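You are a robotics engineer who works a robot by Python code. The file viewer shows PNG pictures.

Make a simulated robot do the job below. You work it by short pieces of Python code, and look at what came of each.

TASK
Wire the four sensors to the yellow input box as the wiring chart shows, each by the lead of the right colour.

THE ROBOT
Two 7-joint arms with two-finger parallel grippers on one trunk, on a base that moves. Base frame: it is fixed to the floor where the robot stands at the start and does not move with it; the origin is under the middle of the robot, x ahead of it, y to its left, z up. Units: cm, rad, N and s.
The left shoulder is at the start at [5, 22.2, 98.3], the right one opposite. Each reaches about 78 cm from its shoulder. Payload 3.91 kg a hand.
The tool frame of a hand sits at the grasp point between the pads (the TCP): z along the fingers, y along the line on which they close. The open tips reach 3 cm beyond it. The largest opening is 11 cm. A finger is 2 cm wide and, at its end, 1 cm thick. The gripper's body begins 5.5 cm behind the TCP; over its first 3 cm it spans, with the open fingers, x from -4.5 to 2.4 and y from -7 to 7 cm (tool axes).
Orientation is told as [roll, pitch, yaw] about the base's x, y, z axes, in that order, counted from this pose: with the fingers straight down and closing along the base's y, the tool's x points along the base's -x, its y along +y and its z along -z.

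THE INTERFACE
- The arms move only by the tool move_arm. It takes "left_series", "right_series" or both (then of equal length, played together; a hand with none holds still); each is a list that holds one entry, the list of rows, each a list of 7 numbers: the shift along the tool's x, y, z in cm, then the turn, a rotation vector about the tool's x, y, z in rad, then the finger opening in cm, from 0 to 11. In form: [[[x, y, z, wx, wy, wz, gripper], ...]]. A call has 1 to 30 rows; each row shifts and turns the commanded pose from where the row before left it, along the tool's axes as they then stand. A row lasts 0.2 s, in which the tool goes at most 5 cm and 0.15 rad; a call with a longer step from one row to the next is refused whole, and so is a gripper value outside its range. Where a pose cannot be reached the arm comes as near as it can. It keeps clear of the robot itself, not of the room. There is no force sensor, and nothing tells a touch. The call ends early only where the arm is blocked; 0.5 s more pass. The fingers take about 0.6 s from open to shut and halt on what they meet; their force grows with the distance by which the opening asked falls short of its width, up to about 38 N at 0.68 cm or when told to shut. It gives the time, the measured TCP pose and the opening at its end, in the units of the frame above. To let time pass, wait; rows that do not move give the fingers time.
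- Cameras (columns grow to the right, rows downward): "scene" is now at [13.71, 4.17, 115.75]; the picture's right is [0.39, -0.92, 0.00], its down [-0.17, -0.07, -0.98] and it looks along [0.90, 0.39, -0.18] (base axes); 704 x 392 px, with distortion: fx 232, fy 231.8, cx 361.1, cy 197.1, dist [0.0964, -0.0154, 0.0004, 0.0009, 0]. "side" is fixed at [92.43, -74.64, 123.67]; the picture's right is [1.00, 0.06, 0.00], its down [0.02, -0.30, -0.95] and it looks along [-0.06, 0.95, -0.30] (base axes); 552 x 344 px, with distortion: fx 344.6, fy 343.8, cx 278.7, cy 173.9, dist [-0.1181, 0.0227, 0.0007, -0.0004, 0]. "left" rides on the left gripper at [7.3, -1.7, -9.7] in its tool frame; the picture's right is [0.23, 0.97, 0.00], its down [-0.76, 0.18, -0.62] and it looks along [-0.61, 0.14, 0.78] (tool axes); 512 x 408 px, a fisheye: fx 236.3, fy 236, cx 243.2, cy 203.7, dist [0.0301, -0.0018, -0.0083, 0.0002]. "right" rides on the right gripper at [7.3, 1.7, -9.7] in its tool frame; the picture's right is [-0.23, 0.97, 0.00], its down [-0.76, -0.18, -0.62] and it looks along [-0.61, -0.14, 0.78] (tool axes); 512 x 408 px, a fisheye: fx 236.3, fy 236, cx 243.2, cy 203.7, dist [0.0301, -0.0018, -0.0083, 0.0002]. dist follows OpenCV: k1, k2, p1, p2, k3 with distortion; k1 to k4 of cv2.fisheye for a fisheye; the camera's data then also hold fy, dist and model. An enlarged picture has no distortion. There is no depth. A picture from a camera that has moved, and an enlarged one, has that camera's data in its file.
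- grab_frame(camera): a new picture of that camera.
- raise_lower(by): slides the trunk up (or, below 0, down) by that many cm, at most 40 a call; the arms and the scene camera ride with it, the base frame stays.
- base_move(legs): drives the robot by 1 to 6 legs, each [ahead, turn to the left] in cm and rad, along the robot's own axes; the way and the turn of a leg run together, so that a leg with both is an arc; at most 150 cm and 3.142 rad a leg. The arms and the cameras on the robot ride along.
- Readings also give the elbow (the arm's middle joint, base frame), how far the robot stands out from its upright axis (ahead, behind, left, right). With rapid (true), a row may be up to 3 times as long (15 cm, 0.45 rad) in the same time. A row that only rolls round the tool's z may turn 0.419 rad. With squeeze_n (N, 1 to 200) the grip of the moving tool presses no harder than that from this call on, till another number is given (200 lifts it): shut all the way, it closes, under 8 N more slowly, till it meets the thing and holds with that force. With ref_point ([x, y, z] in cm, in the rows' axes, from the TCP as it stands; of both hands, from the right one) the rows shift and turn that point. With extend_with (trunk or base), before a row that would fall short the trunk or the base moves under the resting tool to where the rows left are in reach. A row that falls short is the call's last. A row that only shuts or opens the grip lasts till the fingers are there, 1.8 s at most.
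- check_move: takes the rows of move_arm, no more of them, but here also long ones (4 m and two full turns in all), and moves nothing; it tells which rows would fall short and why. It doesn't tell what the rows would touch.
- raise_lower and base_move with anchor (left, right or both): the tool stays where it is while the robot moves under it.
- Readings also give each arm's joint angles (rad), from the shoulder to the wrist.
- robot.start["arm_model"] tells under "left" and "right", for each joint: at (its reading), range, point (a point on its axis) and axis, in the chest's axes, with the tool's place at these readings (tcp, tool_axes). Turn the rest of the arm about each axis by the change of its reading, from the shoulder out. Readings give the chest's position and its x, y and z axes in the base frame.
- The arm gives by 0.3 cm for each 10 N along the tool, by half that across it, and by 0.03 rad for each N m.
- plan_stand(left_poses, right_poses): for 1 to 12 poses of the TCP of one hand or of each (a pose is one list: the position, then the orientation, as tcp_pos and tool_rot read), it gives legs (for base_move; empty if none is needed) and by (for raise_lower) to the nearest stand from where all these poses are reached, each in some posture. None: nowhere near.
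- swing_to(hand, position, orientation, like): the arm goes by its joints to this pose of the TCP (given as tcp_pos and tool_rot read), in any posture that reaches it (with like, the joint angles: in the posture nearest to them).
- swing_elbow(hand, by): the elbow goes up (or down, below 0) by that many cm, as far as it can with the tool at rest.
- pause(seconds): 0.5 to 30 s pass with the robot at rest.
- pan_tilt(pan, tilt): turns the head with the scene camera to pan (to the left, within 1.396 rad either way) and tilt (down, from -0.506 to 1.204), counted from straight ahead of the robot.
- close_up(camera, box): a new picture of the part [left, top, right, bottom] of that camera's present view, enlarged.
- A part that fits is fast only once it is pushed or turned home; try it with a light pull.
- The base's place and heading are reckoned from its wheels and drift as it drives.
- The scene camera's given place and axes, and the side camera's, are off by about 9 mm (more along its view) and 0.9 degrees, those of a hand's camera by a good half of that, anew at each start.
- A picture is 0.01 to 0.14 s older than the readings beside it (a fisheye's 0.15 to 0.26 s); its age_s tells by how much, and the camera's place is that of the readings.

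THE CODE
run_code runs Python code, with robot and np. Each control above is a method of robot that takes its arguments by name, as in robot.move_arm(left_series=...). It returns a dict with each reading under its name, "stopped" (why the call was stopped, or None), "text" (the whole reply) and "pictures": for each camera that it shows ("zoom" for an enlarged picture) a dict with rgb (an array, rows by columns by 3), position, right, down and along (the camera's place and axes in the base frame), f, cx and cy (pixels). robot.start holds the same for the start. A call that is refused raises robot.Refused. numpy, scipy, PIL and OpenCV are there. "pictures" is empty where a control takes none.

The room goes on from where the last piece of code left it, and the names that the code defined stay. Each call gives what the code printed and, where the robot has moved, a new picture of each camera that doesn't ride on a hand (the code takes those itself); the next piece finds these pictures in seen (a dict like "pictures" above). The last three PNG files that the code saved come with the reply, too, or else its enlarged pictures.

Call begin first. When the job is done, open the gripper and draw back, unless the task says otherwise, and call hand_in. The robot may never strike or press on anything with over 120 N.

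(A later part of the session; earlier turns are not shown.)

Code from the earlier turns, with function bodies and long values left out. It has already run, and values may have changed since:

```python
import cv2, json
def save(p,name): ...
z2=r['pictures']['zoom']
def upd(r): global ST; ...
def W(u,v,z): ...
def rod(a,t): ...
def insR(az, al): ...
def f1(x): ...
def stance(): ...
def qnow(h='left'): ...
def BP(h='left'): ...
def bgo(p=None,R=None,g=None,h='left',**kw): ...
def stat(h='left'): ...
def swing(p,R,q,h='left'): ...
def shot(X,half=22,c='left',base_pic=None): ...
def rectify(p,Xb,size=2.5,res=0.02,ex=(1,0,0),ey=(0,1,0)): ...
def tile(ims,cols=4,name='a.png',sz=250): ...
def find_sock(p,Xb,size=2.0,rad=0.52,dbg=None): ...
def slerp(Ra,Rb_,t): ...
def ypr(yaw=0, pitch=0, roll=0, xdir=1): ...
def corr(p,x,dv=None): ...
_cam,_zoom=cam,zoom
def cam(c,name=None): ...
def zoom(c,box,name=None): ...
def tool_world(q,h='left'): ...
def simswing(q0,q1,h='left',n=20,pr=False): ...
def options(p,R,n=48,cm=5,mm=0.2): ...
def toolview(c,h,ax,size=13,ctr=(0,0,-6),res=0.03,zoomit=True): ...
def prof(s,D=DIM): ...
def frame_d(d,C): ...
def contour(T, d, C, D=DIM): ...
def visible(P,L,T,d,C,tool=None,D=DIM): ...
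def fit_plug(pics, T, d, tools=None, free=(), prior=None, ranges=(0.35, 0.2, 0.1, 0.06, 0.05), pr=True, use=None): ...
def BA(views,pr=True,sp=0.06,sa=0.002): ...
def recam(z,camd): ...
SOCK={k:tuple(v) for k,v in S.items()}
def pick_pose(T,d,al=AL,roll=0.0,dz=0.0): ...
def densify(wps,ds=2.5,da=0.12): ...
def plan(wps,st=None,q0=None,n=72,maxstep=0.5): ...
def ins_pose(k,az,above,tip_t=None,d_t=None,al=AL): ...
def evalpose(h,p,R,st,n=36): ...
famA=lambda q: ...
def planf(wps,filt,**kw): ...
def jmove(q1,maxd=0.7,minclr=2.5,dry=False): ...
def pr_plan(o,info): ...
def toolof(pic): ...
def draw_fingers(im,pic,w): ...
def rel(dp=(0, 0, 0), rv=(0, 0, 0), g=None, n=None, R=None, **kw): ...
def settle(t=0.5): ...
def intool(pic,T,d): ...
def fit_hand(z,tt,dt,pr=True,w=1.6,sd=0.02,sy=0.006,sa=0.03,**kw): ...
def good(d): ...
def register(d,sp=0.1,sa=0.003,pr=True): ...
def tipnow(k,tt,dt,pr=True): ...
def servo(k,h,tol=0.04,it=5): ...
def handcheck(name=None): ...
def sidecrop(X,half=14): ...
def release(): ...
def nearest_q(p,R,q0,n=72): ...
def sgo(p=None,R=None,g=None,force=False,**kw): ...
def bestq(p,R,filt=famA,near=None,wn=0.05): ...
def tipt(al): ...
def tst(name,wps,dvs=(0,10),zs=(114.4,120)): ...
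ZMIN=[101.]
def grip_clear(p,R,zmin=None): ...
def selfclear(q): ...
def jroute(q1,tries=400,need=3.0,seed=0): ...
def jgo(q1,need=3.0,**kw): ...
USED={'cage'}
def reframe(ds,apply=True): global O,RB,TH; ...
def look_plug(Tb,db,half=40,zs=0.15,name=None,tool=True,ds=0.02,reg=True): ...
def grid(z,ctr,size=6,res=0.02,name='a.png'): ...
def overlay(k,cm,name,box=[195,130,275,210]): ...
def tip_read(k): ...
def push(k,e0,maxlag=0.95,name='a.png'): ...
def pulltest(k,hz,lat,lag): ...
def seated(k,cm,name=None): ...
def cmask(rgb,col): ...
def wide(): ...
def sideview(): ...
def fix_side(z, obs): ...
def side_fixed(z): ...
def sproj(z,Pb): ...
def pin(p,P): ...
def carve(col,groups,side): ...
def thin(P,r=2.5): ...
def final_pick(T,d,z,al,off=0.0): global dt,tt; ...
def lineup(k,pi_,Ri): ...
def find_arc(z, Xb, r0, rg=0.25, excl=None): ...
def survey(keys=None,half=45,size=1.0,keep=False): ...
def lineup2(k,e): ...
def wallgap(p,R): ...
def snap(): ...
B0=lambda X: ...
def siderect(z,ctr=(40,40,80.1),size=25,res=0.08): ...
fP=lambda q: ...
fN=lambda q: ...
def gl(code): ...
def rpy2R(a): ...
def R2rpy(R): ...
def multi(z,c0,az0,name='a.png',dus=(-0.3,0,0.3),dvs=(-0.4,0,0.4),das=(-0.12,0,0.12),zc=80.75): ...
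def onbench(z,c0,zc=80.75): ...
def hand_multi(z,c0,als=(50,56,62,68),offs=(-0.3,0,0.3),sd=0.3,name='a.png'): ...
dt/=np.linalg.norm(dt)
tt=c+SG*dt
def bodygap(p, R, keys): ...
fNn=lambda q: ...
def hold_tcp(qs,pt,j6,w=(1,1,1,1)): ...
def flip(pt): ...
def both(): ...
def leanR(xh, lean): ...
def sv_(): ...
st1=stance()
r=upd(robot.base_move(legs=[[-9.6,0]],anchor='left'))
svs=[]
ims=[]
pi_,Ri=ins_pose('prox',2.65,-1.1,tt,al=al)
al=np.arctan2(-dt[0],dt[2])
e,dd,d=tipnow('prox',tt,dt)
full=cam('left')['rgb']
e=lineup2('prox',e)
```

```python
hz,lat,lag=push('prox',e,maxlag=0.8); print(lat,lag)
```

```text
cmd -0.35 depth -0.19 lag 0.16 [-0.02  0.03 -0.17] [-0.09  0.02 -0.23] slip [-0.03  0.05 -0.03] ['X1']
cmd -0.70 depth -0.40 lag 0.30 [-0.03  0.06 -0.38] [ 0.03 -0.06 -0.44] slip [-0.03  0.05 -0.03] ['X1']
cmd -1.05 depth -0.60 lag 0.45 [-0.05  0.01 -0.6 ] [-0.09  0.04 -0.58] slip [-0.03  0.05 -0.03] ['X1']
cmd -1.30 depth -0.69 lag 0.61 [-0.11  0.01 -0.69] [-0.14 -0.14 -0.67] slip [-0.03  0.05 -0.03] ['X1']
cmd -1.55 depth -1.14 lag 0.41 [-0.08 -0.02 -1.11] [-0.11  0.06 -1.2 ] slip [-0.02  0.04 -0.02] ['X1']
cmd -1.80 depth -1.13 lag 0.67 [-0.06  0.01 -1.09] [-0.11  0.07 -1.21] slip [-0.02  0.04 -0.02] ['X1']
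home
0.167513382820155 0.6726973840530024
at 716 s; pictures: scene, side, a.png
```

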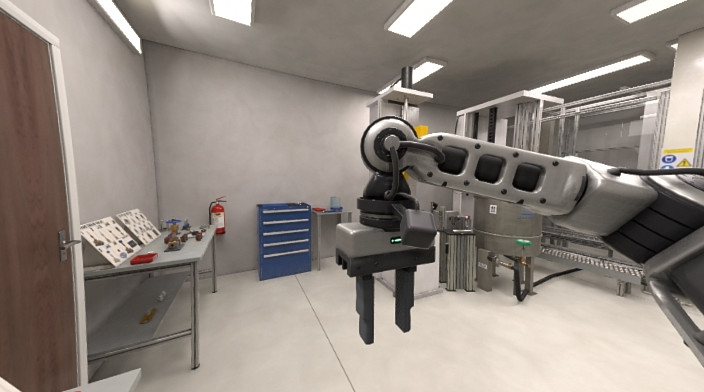

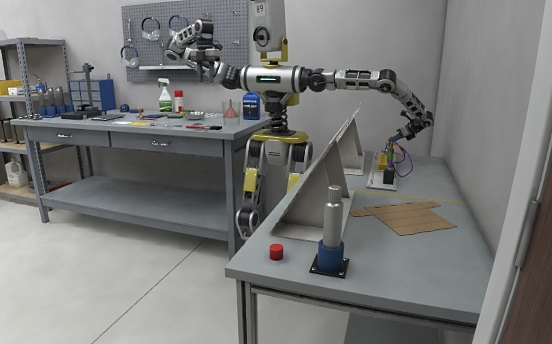

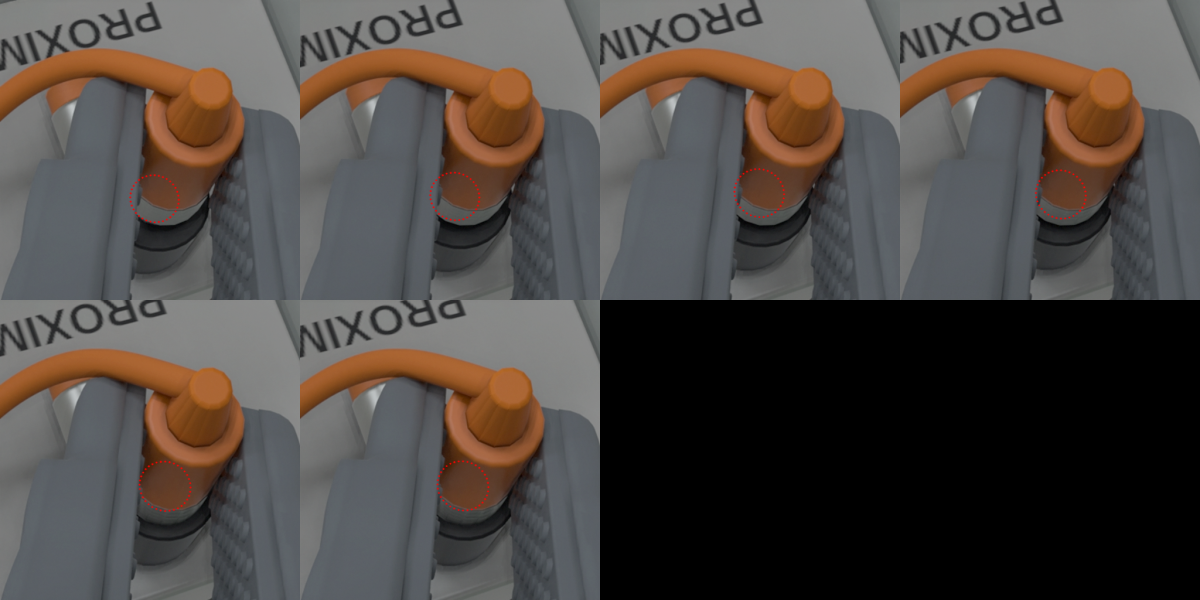

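```python
pulltest('prox',hz,lat,lag)
rel(g=2.6,n=1); rel(n=2)
p,R=BP(); rel(-3.0*R[:,2]+np.array([0,0,0.3])); USED.add('prox'); stat(); settle()
d=survey(); cm=register(d); seated('prox',cm,'a.png')
sgo([44,115,97],insR(2.5,0.65)); stat(); settle()
save(cam('left')['rgb'],'b.png'); save(_zoom('side',[372,125,422,185]),'c.png')
```

```text
neutral [-0.03  0.02 -1.05] pulled [-0.09 -0.04 -1.1 ] tcp rise 0.02
p [ 38.444 116.38   91.995] z [-0.687  0.372 -0.625] x [-0.549  0.298  0.781] q [-0.276  1.667 -1.944  0.906  0.066  1.525  2.334] elbow [ 30.  97. 119.] clr 7.4 g 2.66 chest 117.99
reg ['X2', 'X1'] [ 0.07  0.04 -0.02] [-0.3 -0.5 -0.6] rms 0.33
fit n 108 med 0.0058 inl 0.94 {}
prox seat [-0.008 -0.002 -0.963] [-0.001  0.003 -1.   ]
p [ 44.072 114.837  96.995] z [-0.48   0.364 -0.798] x [-0.639  0.478  0.603] q [-0.258  1.812 -2.004  0.892  0.178  1.442  2.166] elbow [ 29.  96. 123.] clr 10.0 g 2.66 chest 117.99
at 724 s; pictures: scene, side, a.png, b.png, c.png
```

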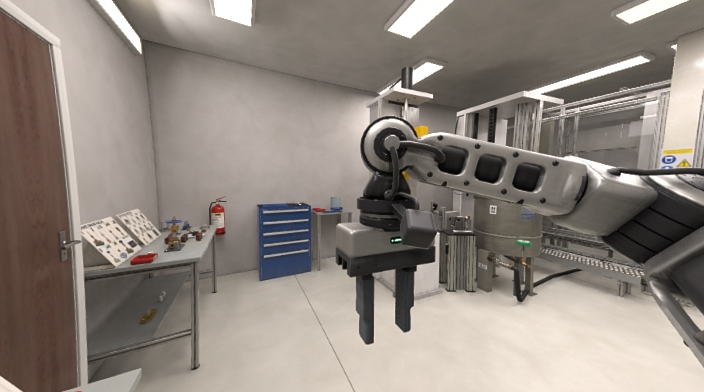

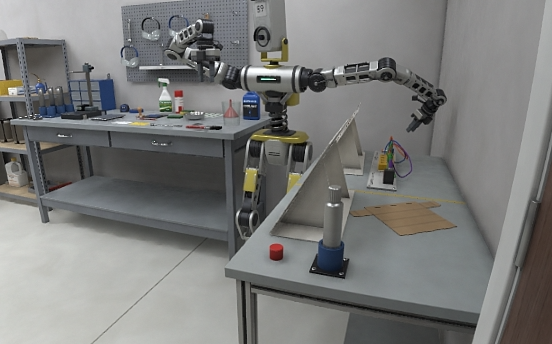

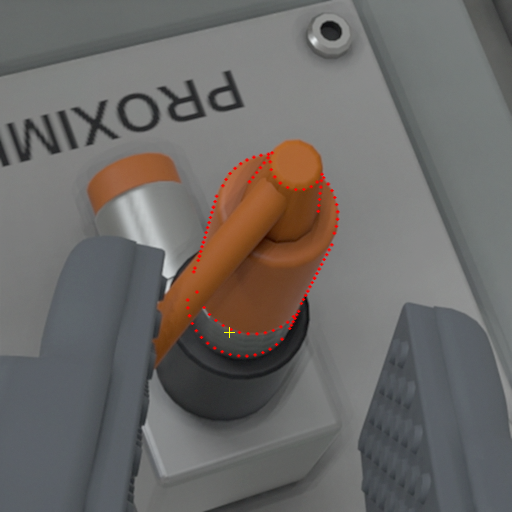

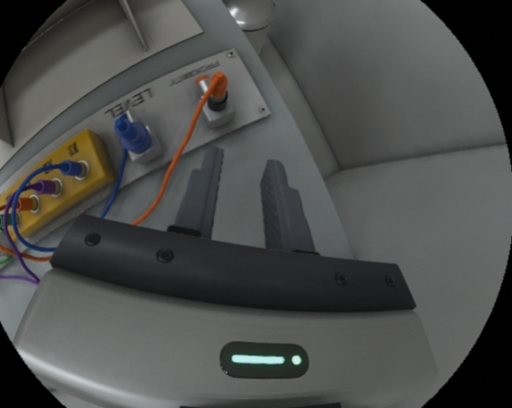

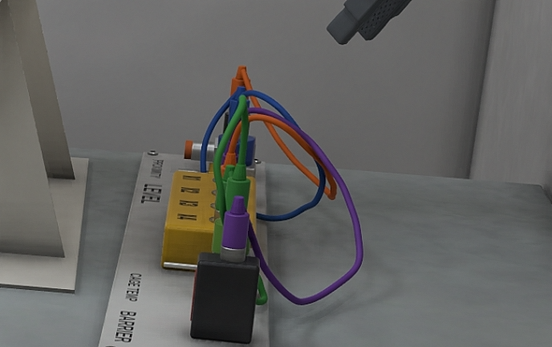

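```python
ims=[]
def views(keys):
    settle(); d=survey(); cm=register(d)
    for k in keys:
        X=W(*(np.array(SOCK[k])+[0,0,1.0])); dist=np.linalg.norm(X-cm['position']); h=int(np.clip(236*3.0/dist,14,45))
        z=shot(X,h,base_pic=cm)
        if z is not None:
            im=np.clip(255*(z['rgb']/255.)**0.7,0,255).astype(np.uint8).copy(); cv2.putText(im,k,(10,40),0,1.3,(255,255,0),2); ims.append(im)
sgo([47,113,91],insR(2.75,0.6),g=8); stat(); views(['prox','lev'])
sgo([49,110,100],insR(2.75,0.4)); sgo([50,96,99],insR(2.75,0.35)); stat(); views(['X1','X2','X3','X4']); save(cam('left')['rgb'],'b.png')
tile(ims,3,'a.png',400)
```

```text
Traceback (most recent call last):
  File "code168", line 9, in <module>
    sgo([47,113,91],insR(2.75,0.6),g=8); stat(); views(['prox','lev'])
    ~~~^^^^^^^^^^^^^^^^^^^^^^^^^^^^^^^^
  File "code47", line 15, in sgo
    if (x is None or x[1]<min(0.08,m0-0.01) or x[0]<2.5) and not force: raise RuntimeError('look-ahead fails at %s %s'%(pp_.round(1),x))
                                                                        ^^^^^^^^^^^^^^^^^^^^^^^^^^^^^^^^^^^^^^^^^^^^^^^^^^^^^^^^^^^^^^^^
RuntimeError: look-ahead fails at [ 47. 113.  91.] None
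at 724 s; pictures: none, as the robot has not moved
```

```python
ims=[]
sgo([44,114,93],insR(2.55,0.6),g=6); stat(); views(['prox','lev'])
sgo([46,110,100],insR(2.55,0.4)); sgo([48,97,100],insR(2.6,0.35)); stat(); views(['X1','X2','X3','X4']); save(cam('left')['rgb'],'b.png')
tile(ims,3,'a.png',400)
```

```text
p [ 44.28  114.096  92.775] z [-0.472  0.315 -0.824] x [-0.683  0.461  0.567] q [-0.237  1.738 -1.99   0.86   0.23   1.398  2.232] elbow [ 30.  97. 121.] clr 8.7 g 6.03 chest 117.99
reg ['X2', 'X1'] [ 0.06 -0.03 -0.01] [-0.6 -0.5 -0.1] rms 0.25
p [ 48.043  97.071 100.015] z [-0.299  0.18  -0.937] x [-0.803  0.483  0.349] q [-0.412  2.065 -1.468  0.969  0.147  1.398  2.571] elbow [ 27.  92. 129.] clr 13.1 g 6.03 chest 117.88
reg ['X4', 'X3', 'X2', 'X1'] [-0.01 -0.05  0.02] [-1.3  0.5  1.3] rms 0.56
at 730 s; pictures: scene, side, b.png, a.png
```

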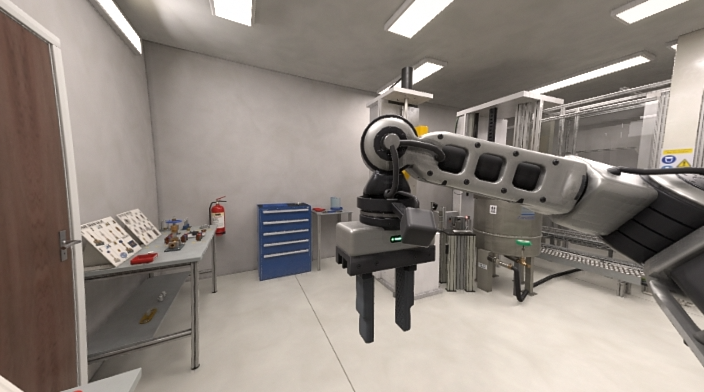

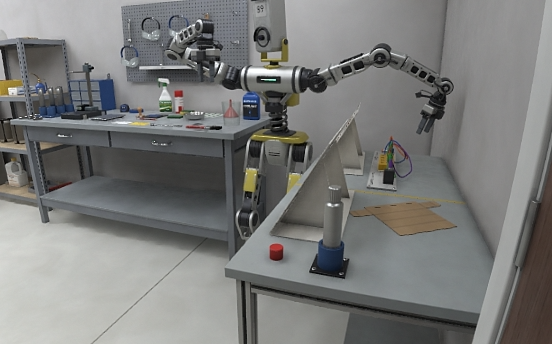

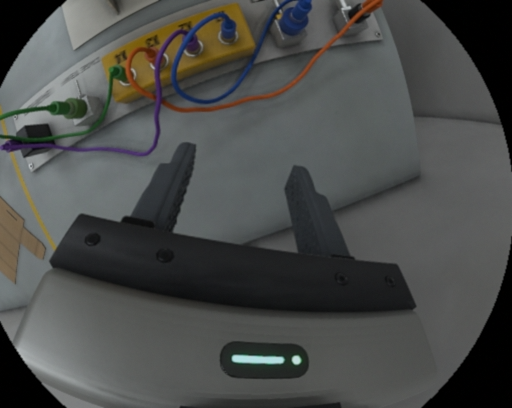

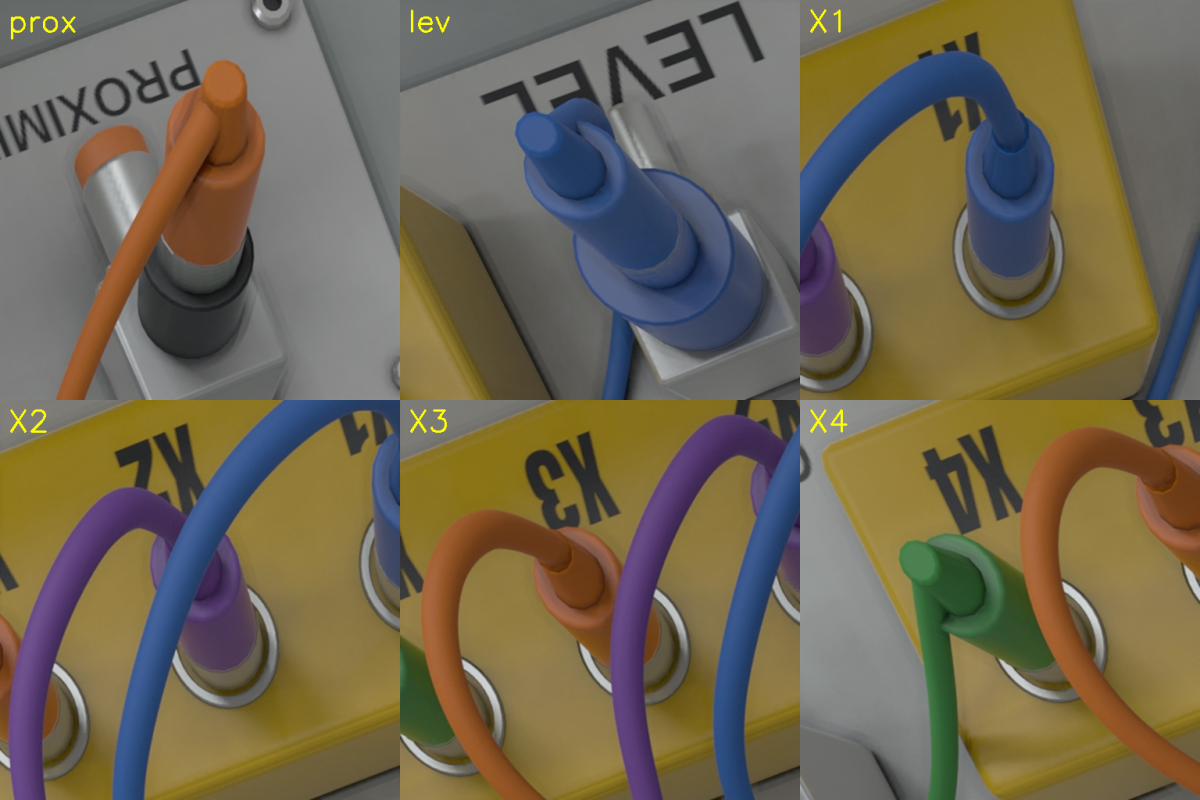

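```python
sgo([46,95,106],ypr(0.3,0,0,1),g=4); stat()
r=upd(robot.base_move(legs=[[36,0]])); print(r['stopped']); settle(); stat(); print(stance())
zn=_zoom('side',[215,85,505,325]); save(np.hstack([siderect(z2),siderect(zn)]),'a.png'); save(cam('left')['rgb'],'b.png')
```

```text
p [ 46.043  95.14  106.025] z [ 0.001 -0.006 -1.   ] x [-0.295  0.956 -0.006] q [-0.054  2.44  -1.538  1.45   0.045  0.988  1.887] elbow [ 21.  96. 139.] clr 16.8 g 4.03 chest 117.88
None
p [ 45.116  59.415 106.035] z [-0.001 -0.007 -1.   ] x [-0.297  0.955 -0.006] q [-0.056  2.438 -1.538  1.449  0.047  0.99   1.89 ] elbow [ 20.  60. 139.] clr 17.5 g 4.03 chest 117.78
(np.float64(-22.891966173787544), np.float64(67.03081812334777), np.float64(-1.585418954856535), np.float64(117.71513740168484))
at 737 s; pictures: scene, side, a.png, b.png
```

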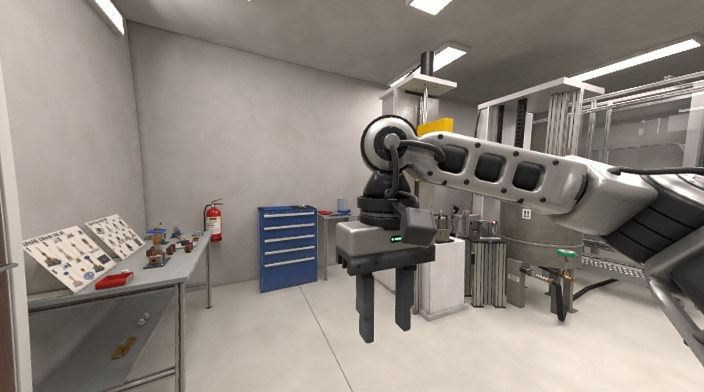

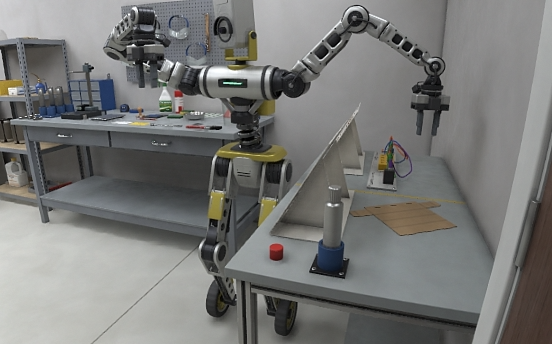

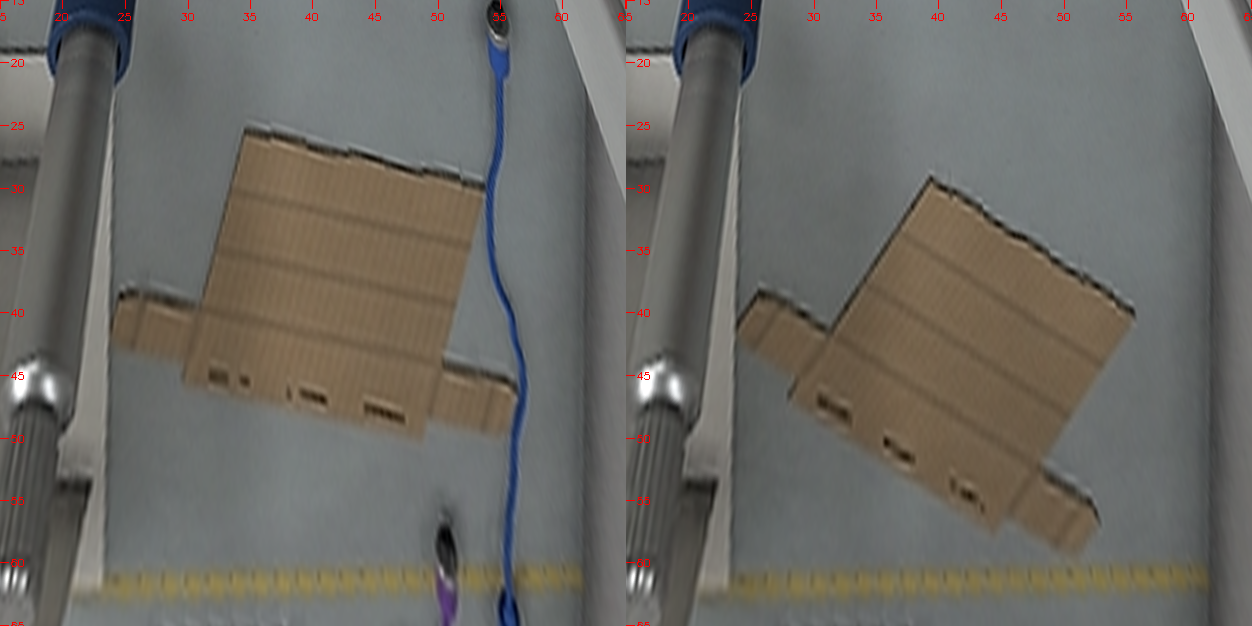

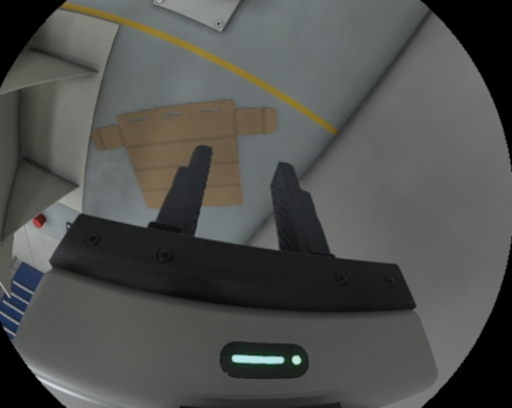

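```python
ZMIN[0]=70
Ra_=ypr(np.radians(34),0,0,1); Rb2=ypr(np.radians(13),0,0,1)
pa,Ra=BP()
o,info=planf([(pa,Ra),(np.array([40,57,92.]),Ra_),(np.array([39,57,83.]),Ra_),(np.array([43.5,50,83.]),Rb2)],fP,q0=qnow()); pr_plan(o,info)
ZMIN[0]=88
sgo([40,58,96],Ra_,g=7.5); settle(); stat()
z=zoom('left',[90,20,400,240]); grid(z,(40,50,80.2),15,0.04,'a.png'); save(z['rgb'],'b.png')
save(_zoom('side',[380,215,460,242]),'c.png')
```

```text
(1.25, 'clr', 11.4, 'margin', 0.13)
   [ 45.1  59.4 106. ] [ 0.02  2.44 -1.52  1.45 -0.06  0.99  1.96] 17.5 0.13
   [39.8 57.  89.8] [-0.07  2.19 -1.42  1.7  -0.12  0.49  2.38] 13.8 0.38
   [43.5 50.  83. ] [-0.64  1.98 -0.91  1.34  0.03  0.56  2.04] 11.5 0.51
p [39.921 57.978 96.045] z [-0.003 -0.002 -1.   ] x [-0.561  0.828  0.   ] q [-0.178  2.361 -1.459  1.735  0.175  0.628  2.122] elbow [ 22.  58. 138.] clr 14.9 g 7.54 chest 117.78
at 739 s; pictures: scene, side, a.png, b.png, c.png
```

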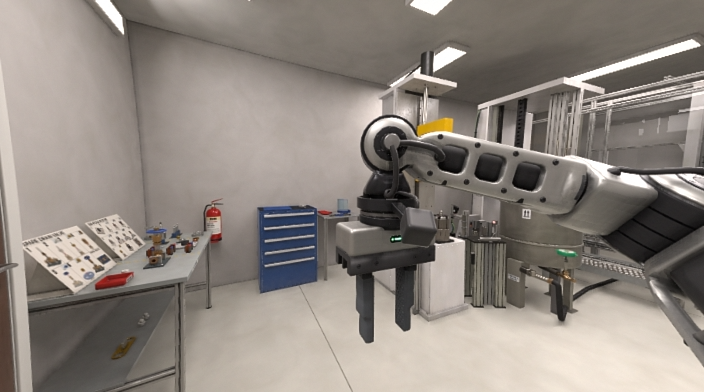

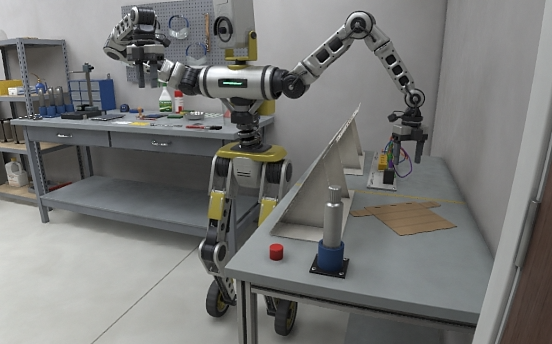

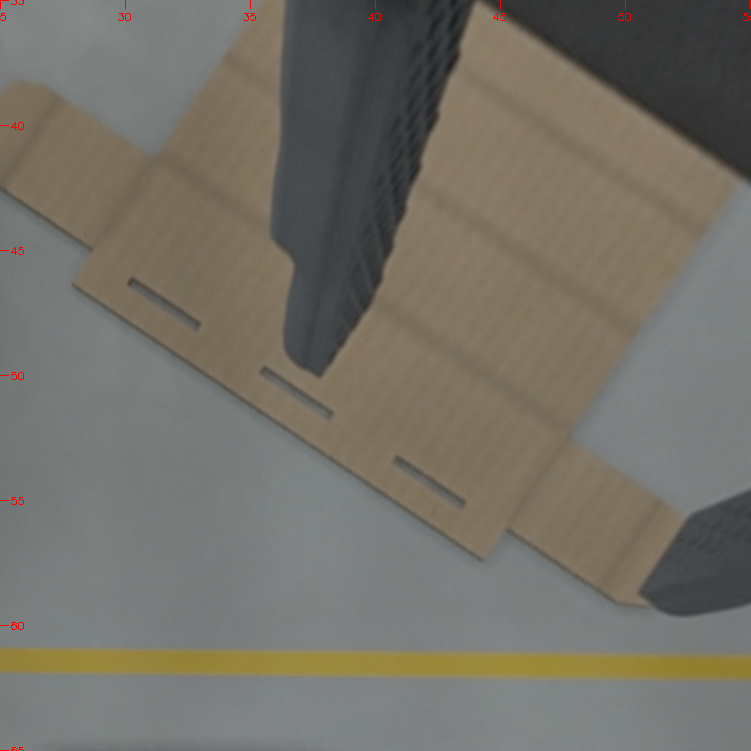

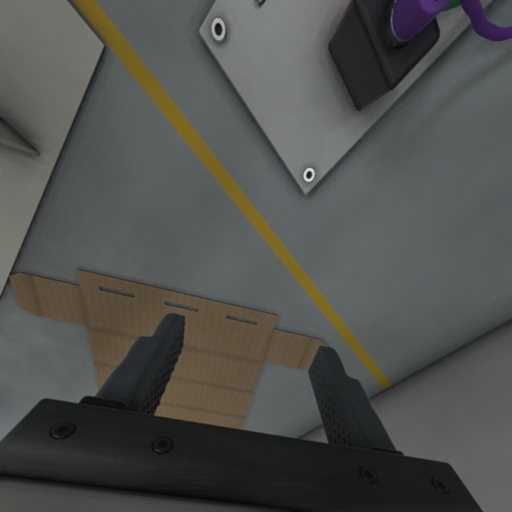

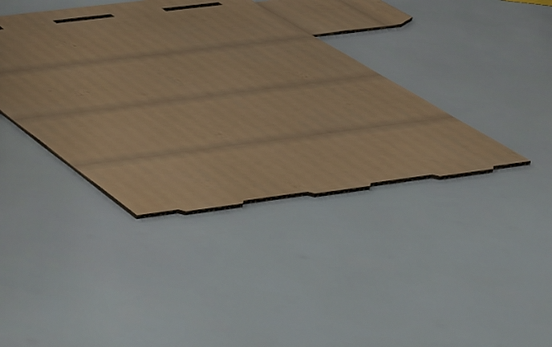

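```python
tE=np.array([0.834,0.551,0]); nE=np.array([-0.551,0.834,0]); Ra_=ypr(np.arctan2(0.551,0.834),0,0,1)
pE=np.array([36.15,51.85,0])+4.3*tE+1.8*nE
sgo(pE+[0,0,87],Ra_); sgo(pE+[0,0,83.6],Ra_); settle(); stat()
zs=[]
for i in range(3): rel(n=1); settle(); zs.append(BP()[0][2])
print(zs)
svs=[_zoom('side',[392,192,432,212])['rgb']]
rel([0,0,83.0-np.mean(zs)],n=3); settle(); stat(); svs.append(_zoom('side',[392,192,432,212])['rgb'])
save(np.hstack(svs),'b.png'); zoom('left',[130,90,370,240],'a.png');
```

```text
p [38.535 55.684 83.765] z [-0.004  0.001 -1.   ] x [-0.554  0.832  0.003] q [-0.365  2.053 -1.229  1.656  0.159  0.37   2.183] elbow [ 27.  56. 129.] clr 11.3 g 7.54 chest 117.78
[np.float64(83.78513740168484), np.float64(83.77513740168484), np.float64(83.77513740168484)]
p [38.62  55.717 82.925] z [-0.004  0.001 -1.   ] x [-0.554  0.832  0.003] q [-0.379  2.032 -1.215  1.642  0.155  0.361  2.187] elbow [ 27.  56. 129.] clr 11.2 g 7.54 chest 117.78
at 746 s; pictures: scene, side, b.png, a.png
```

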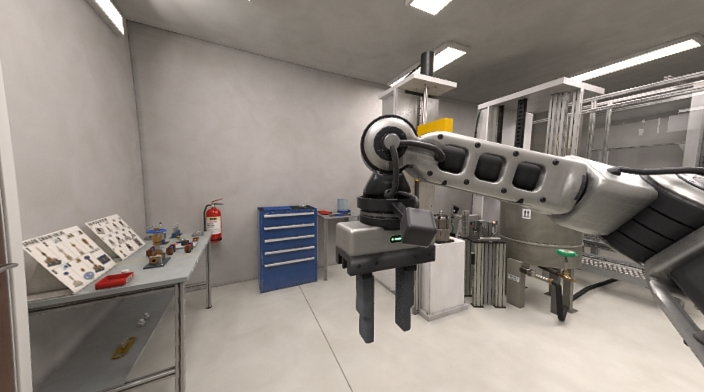

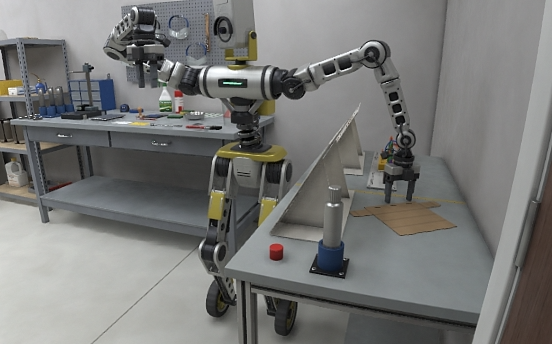

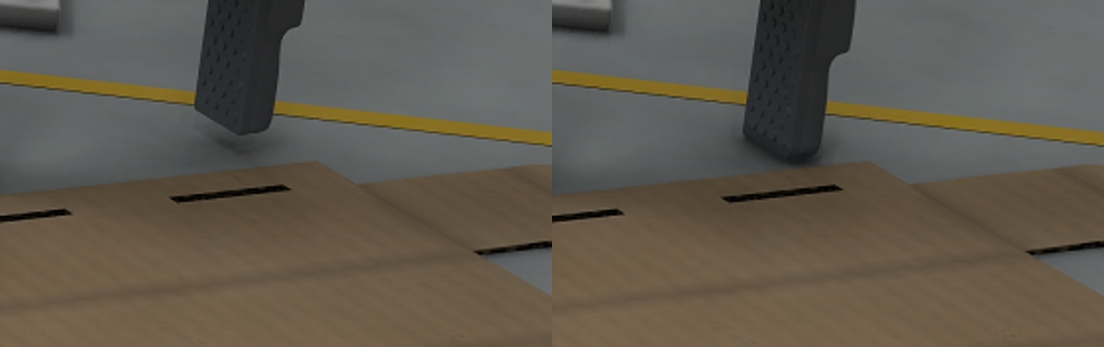

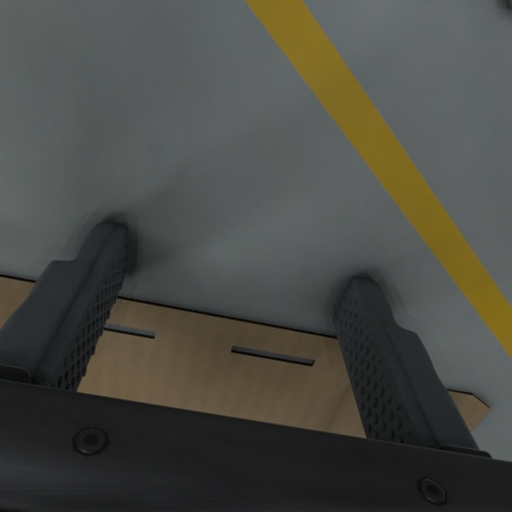

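```python
C_=np.array([25.7,41.8,0])
def arc(deg,n=3):
    for i in range(n):
        p,R=BP(); a=-np.radians(deg)/n; v=(p-C_)*[1,1,0]; rel(rod([0,0,1],a)@v-v,rv=[0,0,a],n=2)
rel(-0.8*nE,n=3); arc(6,2); settle(); stat()
def compare(name='a.png'):
    zn=_zoom('side',[215,85,505,325]); a=siderect(z2); b=siderect(zn)
    for pt in ((34.5,25.4),(53.8,30.0),(48.8,50.2),(29.5,45.6)):
        for im in (a,b): cv2.drawMarker(im,(int((pt[0]-15)/0.08),int((pt[1]-15)/0.08)),(0,255,255),0,14,1)
    save(np.hstack([a,b]),name)
compare(); zoom('left',[130,90,370,240],'b.png');
```

```text
p [40.31  53.529 83.015] z [-0.002  0.004 -1.   ] x [-0.457  0.89   0.005] q [-0.463  2.014 -1.108  1.543  0.084  0.426  2.182] elbow [ 27.  55. 128.] clr 11.9 g 7.54 chest 117.78
at 749 s; pictures: scene, side, a.png, b.png
```

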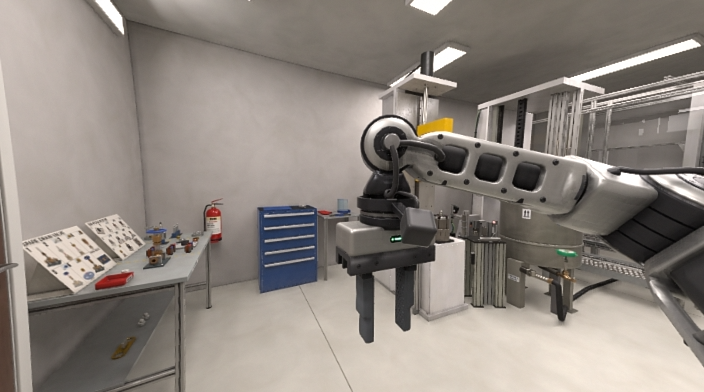

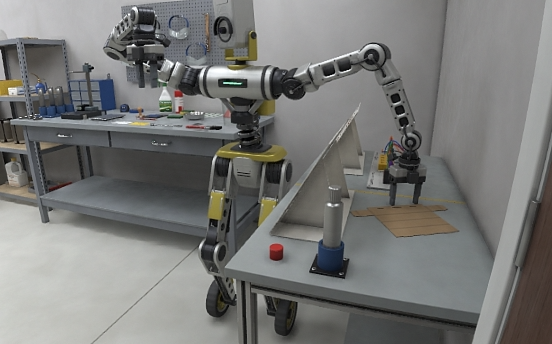

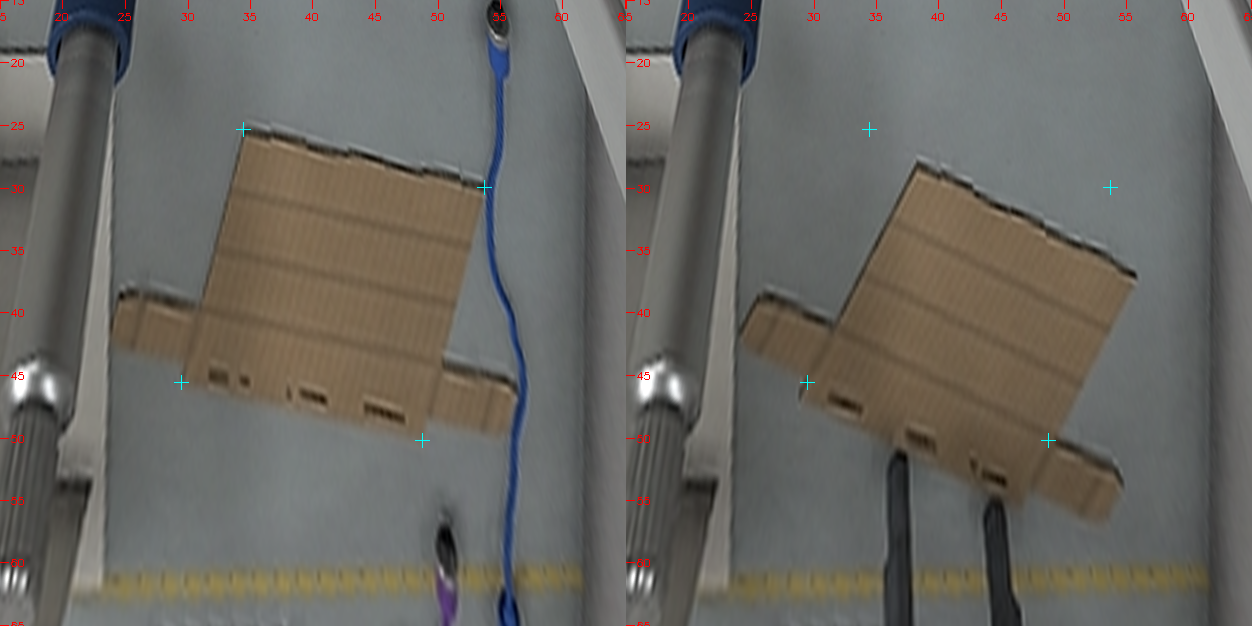

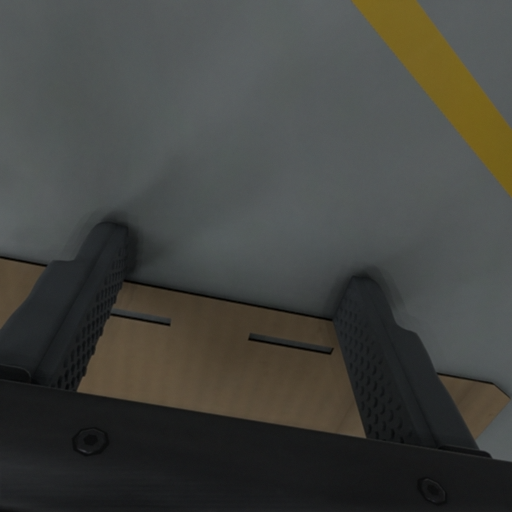

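```python
arc(4.5,2); rel([-0.2,-0.25,-0.02],n=2); arc(4.5,2); settle(); stat(); compare()
```

```text
p [41.821 50.775 82.875] z [-0.001  0.002 -1.   ] x [-0.315  0.949  0.002] q [-0.543  1.993 -0.983  1.438 -0.012  0.492  2.149] elbow [ 27.  55. 126.] clr 12.0 g 7.53 chest 117.78
at 754 s; pictures: scene, side, a.png
```

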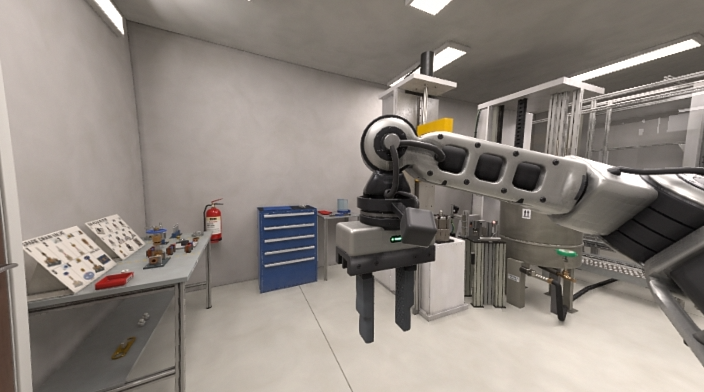

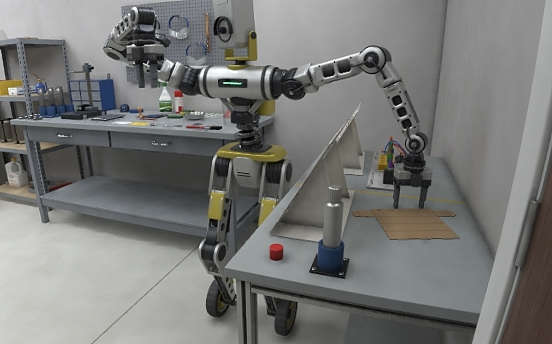

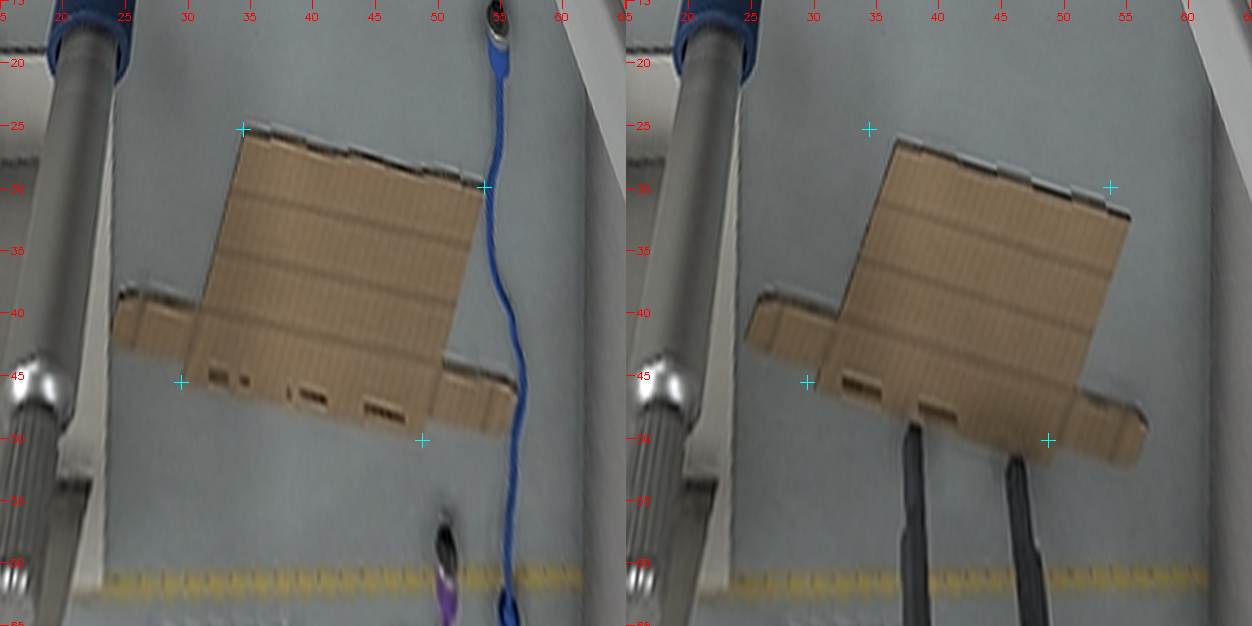

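```python
for i in range(2):
    p,R=BP(); a=-np.radians(2.2); v=(p-C_)*[1,1,0]; rel(rod([0,0,1],a)@v-v+[-0.45,-0.12,0.01],rv=[0,0,a],n=3)
rel([-0.2,0.8,0.3],n=2); rel([0,0,6],n=5); sgo([44,58,104],ypr(0.2,0,0,1)); settle(); stat(); compare()
zn=_zoom('side',[215,85,505,325]); save(np.hstack([z2['rgb'],zn['rgb']]),'b.png')
```

```text
p [ 44.246  57.828 103.985] z [-0.     0.001 -1.   ] x [-0.202  0.979  0.001] q [-0.07   2.431 -1.484  1.511  0.014  0.918  1.852] elbow [ 20.  60. 139.] clr 17.5 g 7.53 chest 117.83
at 761 s; pictures: scene, side, a.png, b.png
```

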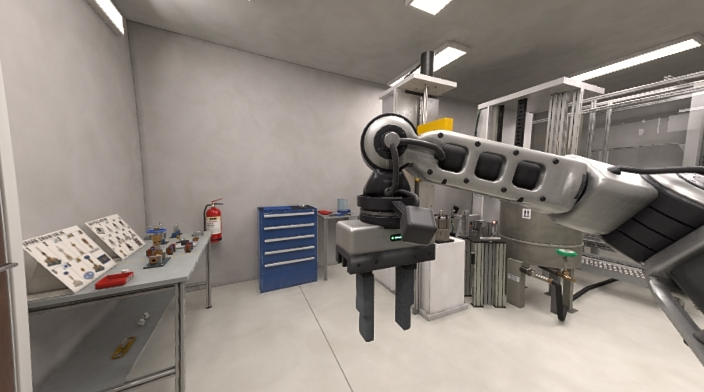

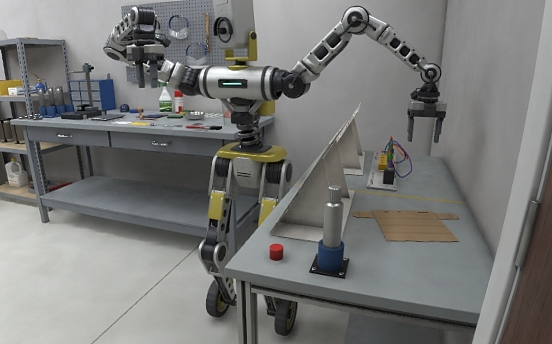

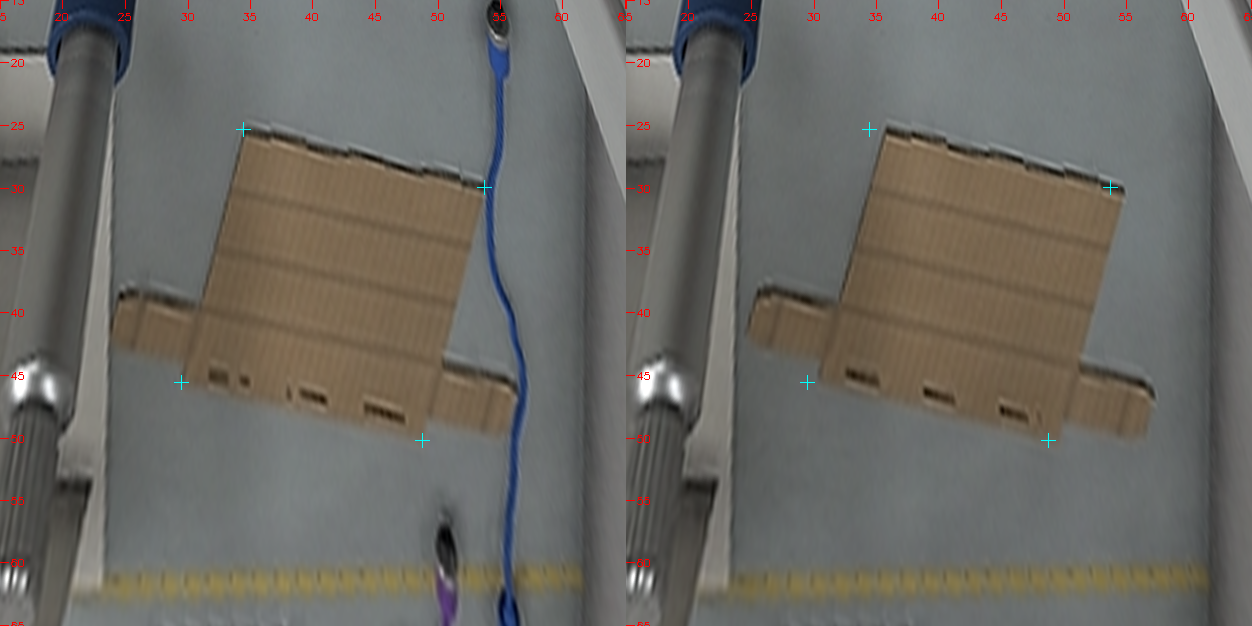

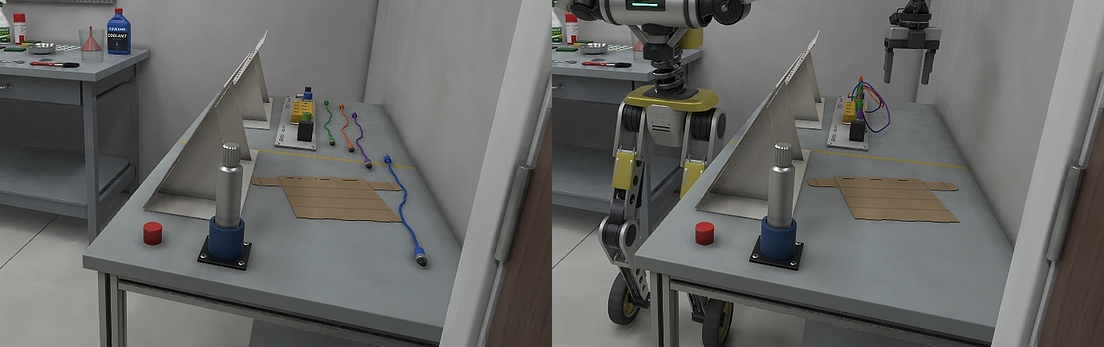

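```python
ims=[]
sgo([46,70,104],insR(2.2,0.35)); stat(); views(['bar','cage','X4'])
tile(ims,3,'a.png',400); save(cam('left')['rgb'],'b.png')
r=robot.pan_tilt(pan=1.39,tilt=0.9); upd(r)
```

```text
p [ 45.867  69.913 103.885] z [-0.204  0.284 -0.937] x [-0.548  0.76   0.349] q [-0.206  2.215 -1.733  1.197  0.028  1.225  2.07 ] elbow [ 24.  58. 134.] clr 15.7 g 7.53 chest 117.83
reg [] [0. 0. 0.] [0. 0. 0.] rms None
at 766 s; pictures: scene, side, a.png, b.png
```

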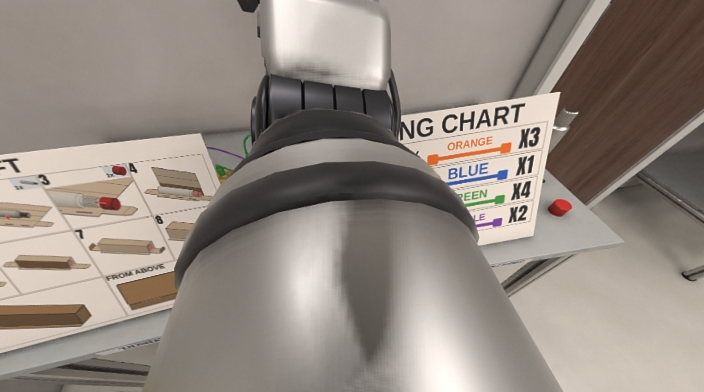

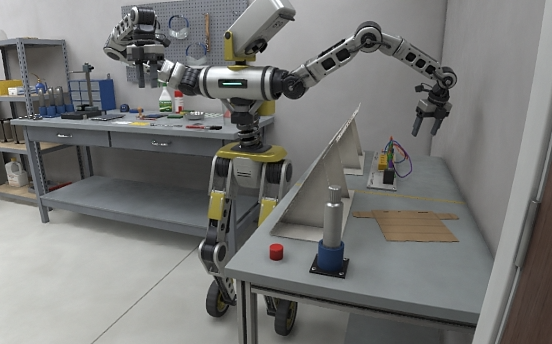

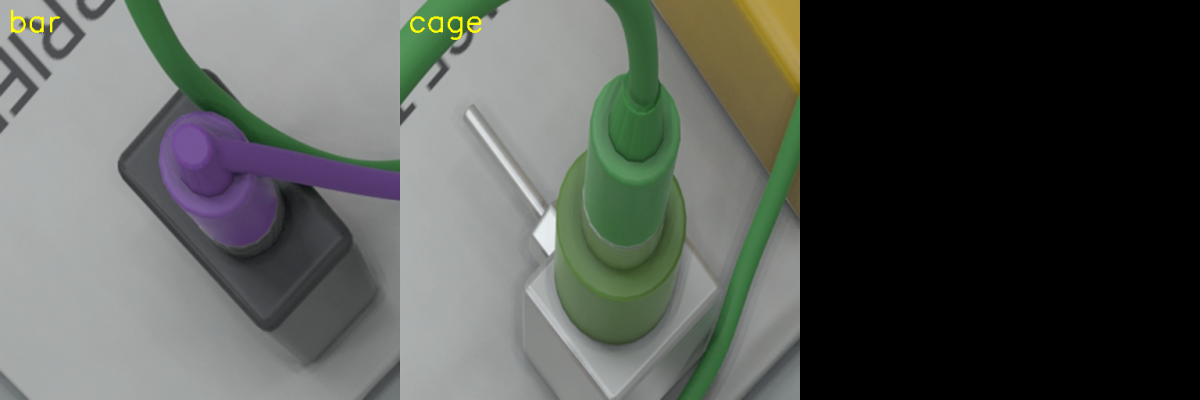

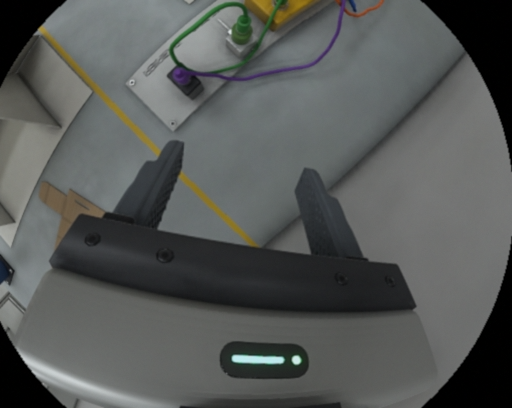

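```python
upd(robot.pan_tilt(pan=0.4,tilt=0.2))
sgo([44,52,104],ypr(0.2,0,0,1),g=9)
r=upd(robot.raise_lower(by=12)); print(r['stopped'])
upd(robot.move_arm(right_series=[[[0,0,0,0,0,0,8]]*2]))
upd(robot.pause(seconds=3)); stat()
save(_zoom('side',[360,125,430,195]),'a.png')
```

```text
None
p [ 43.962  52.101 110.275] z [-0.002 -0.001 -1.   ] x [-0.196  0.981 -0.001] q [-0.169  2.431 -1.314  1.477  0.     0.941  1.981] elbow [ 20.  57. 145.] clr 21.6 g 9.03 chest 123.71
at 775 s; pictures: scene, side, a.png
```

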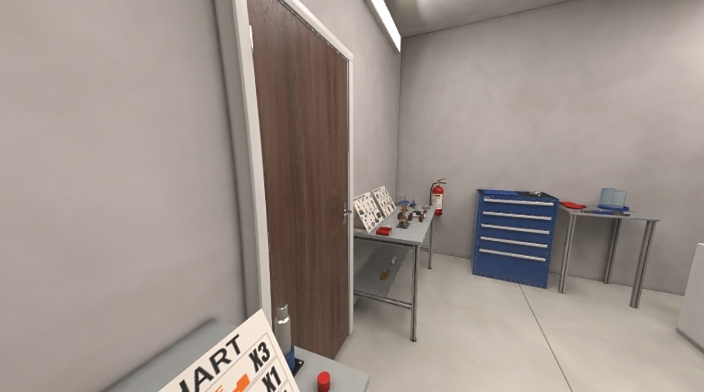

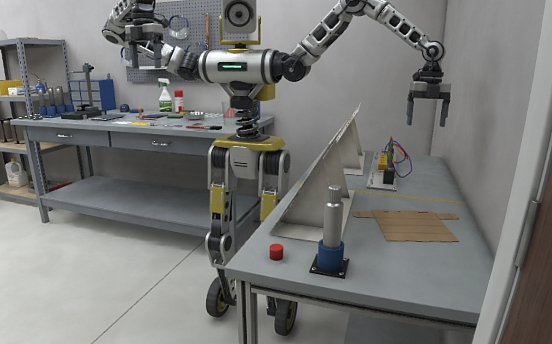

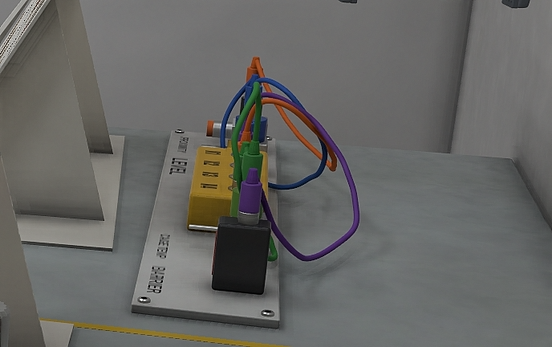

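Request:
hand_in()

```text
Handed in.
```

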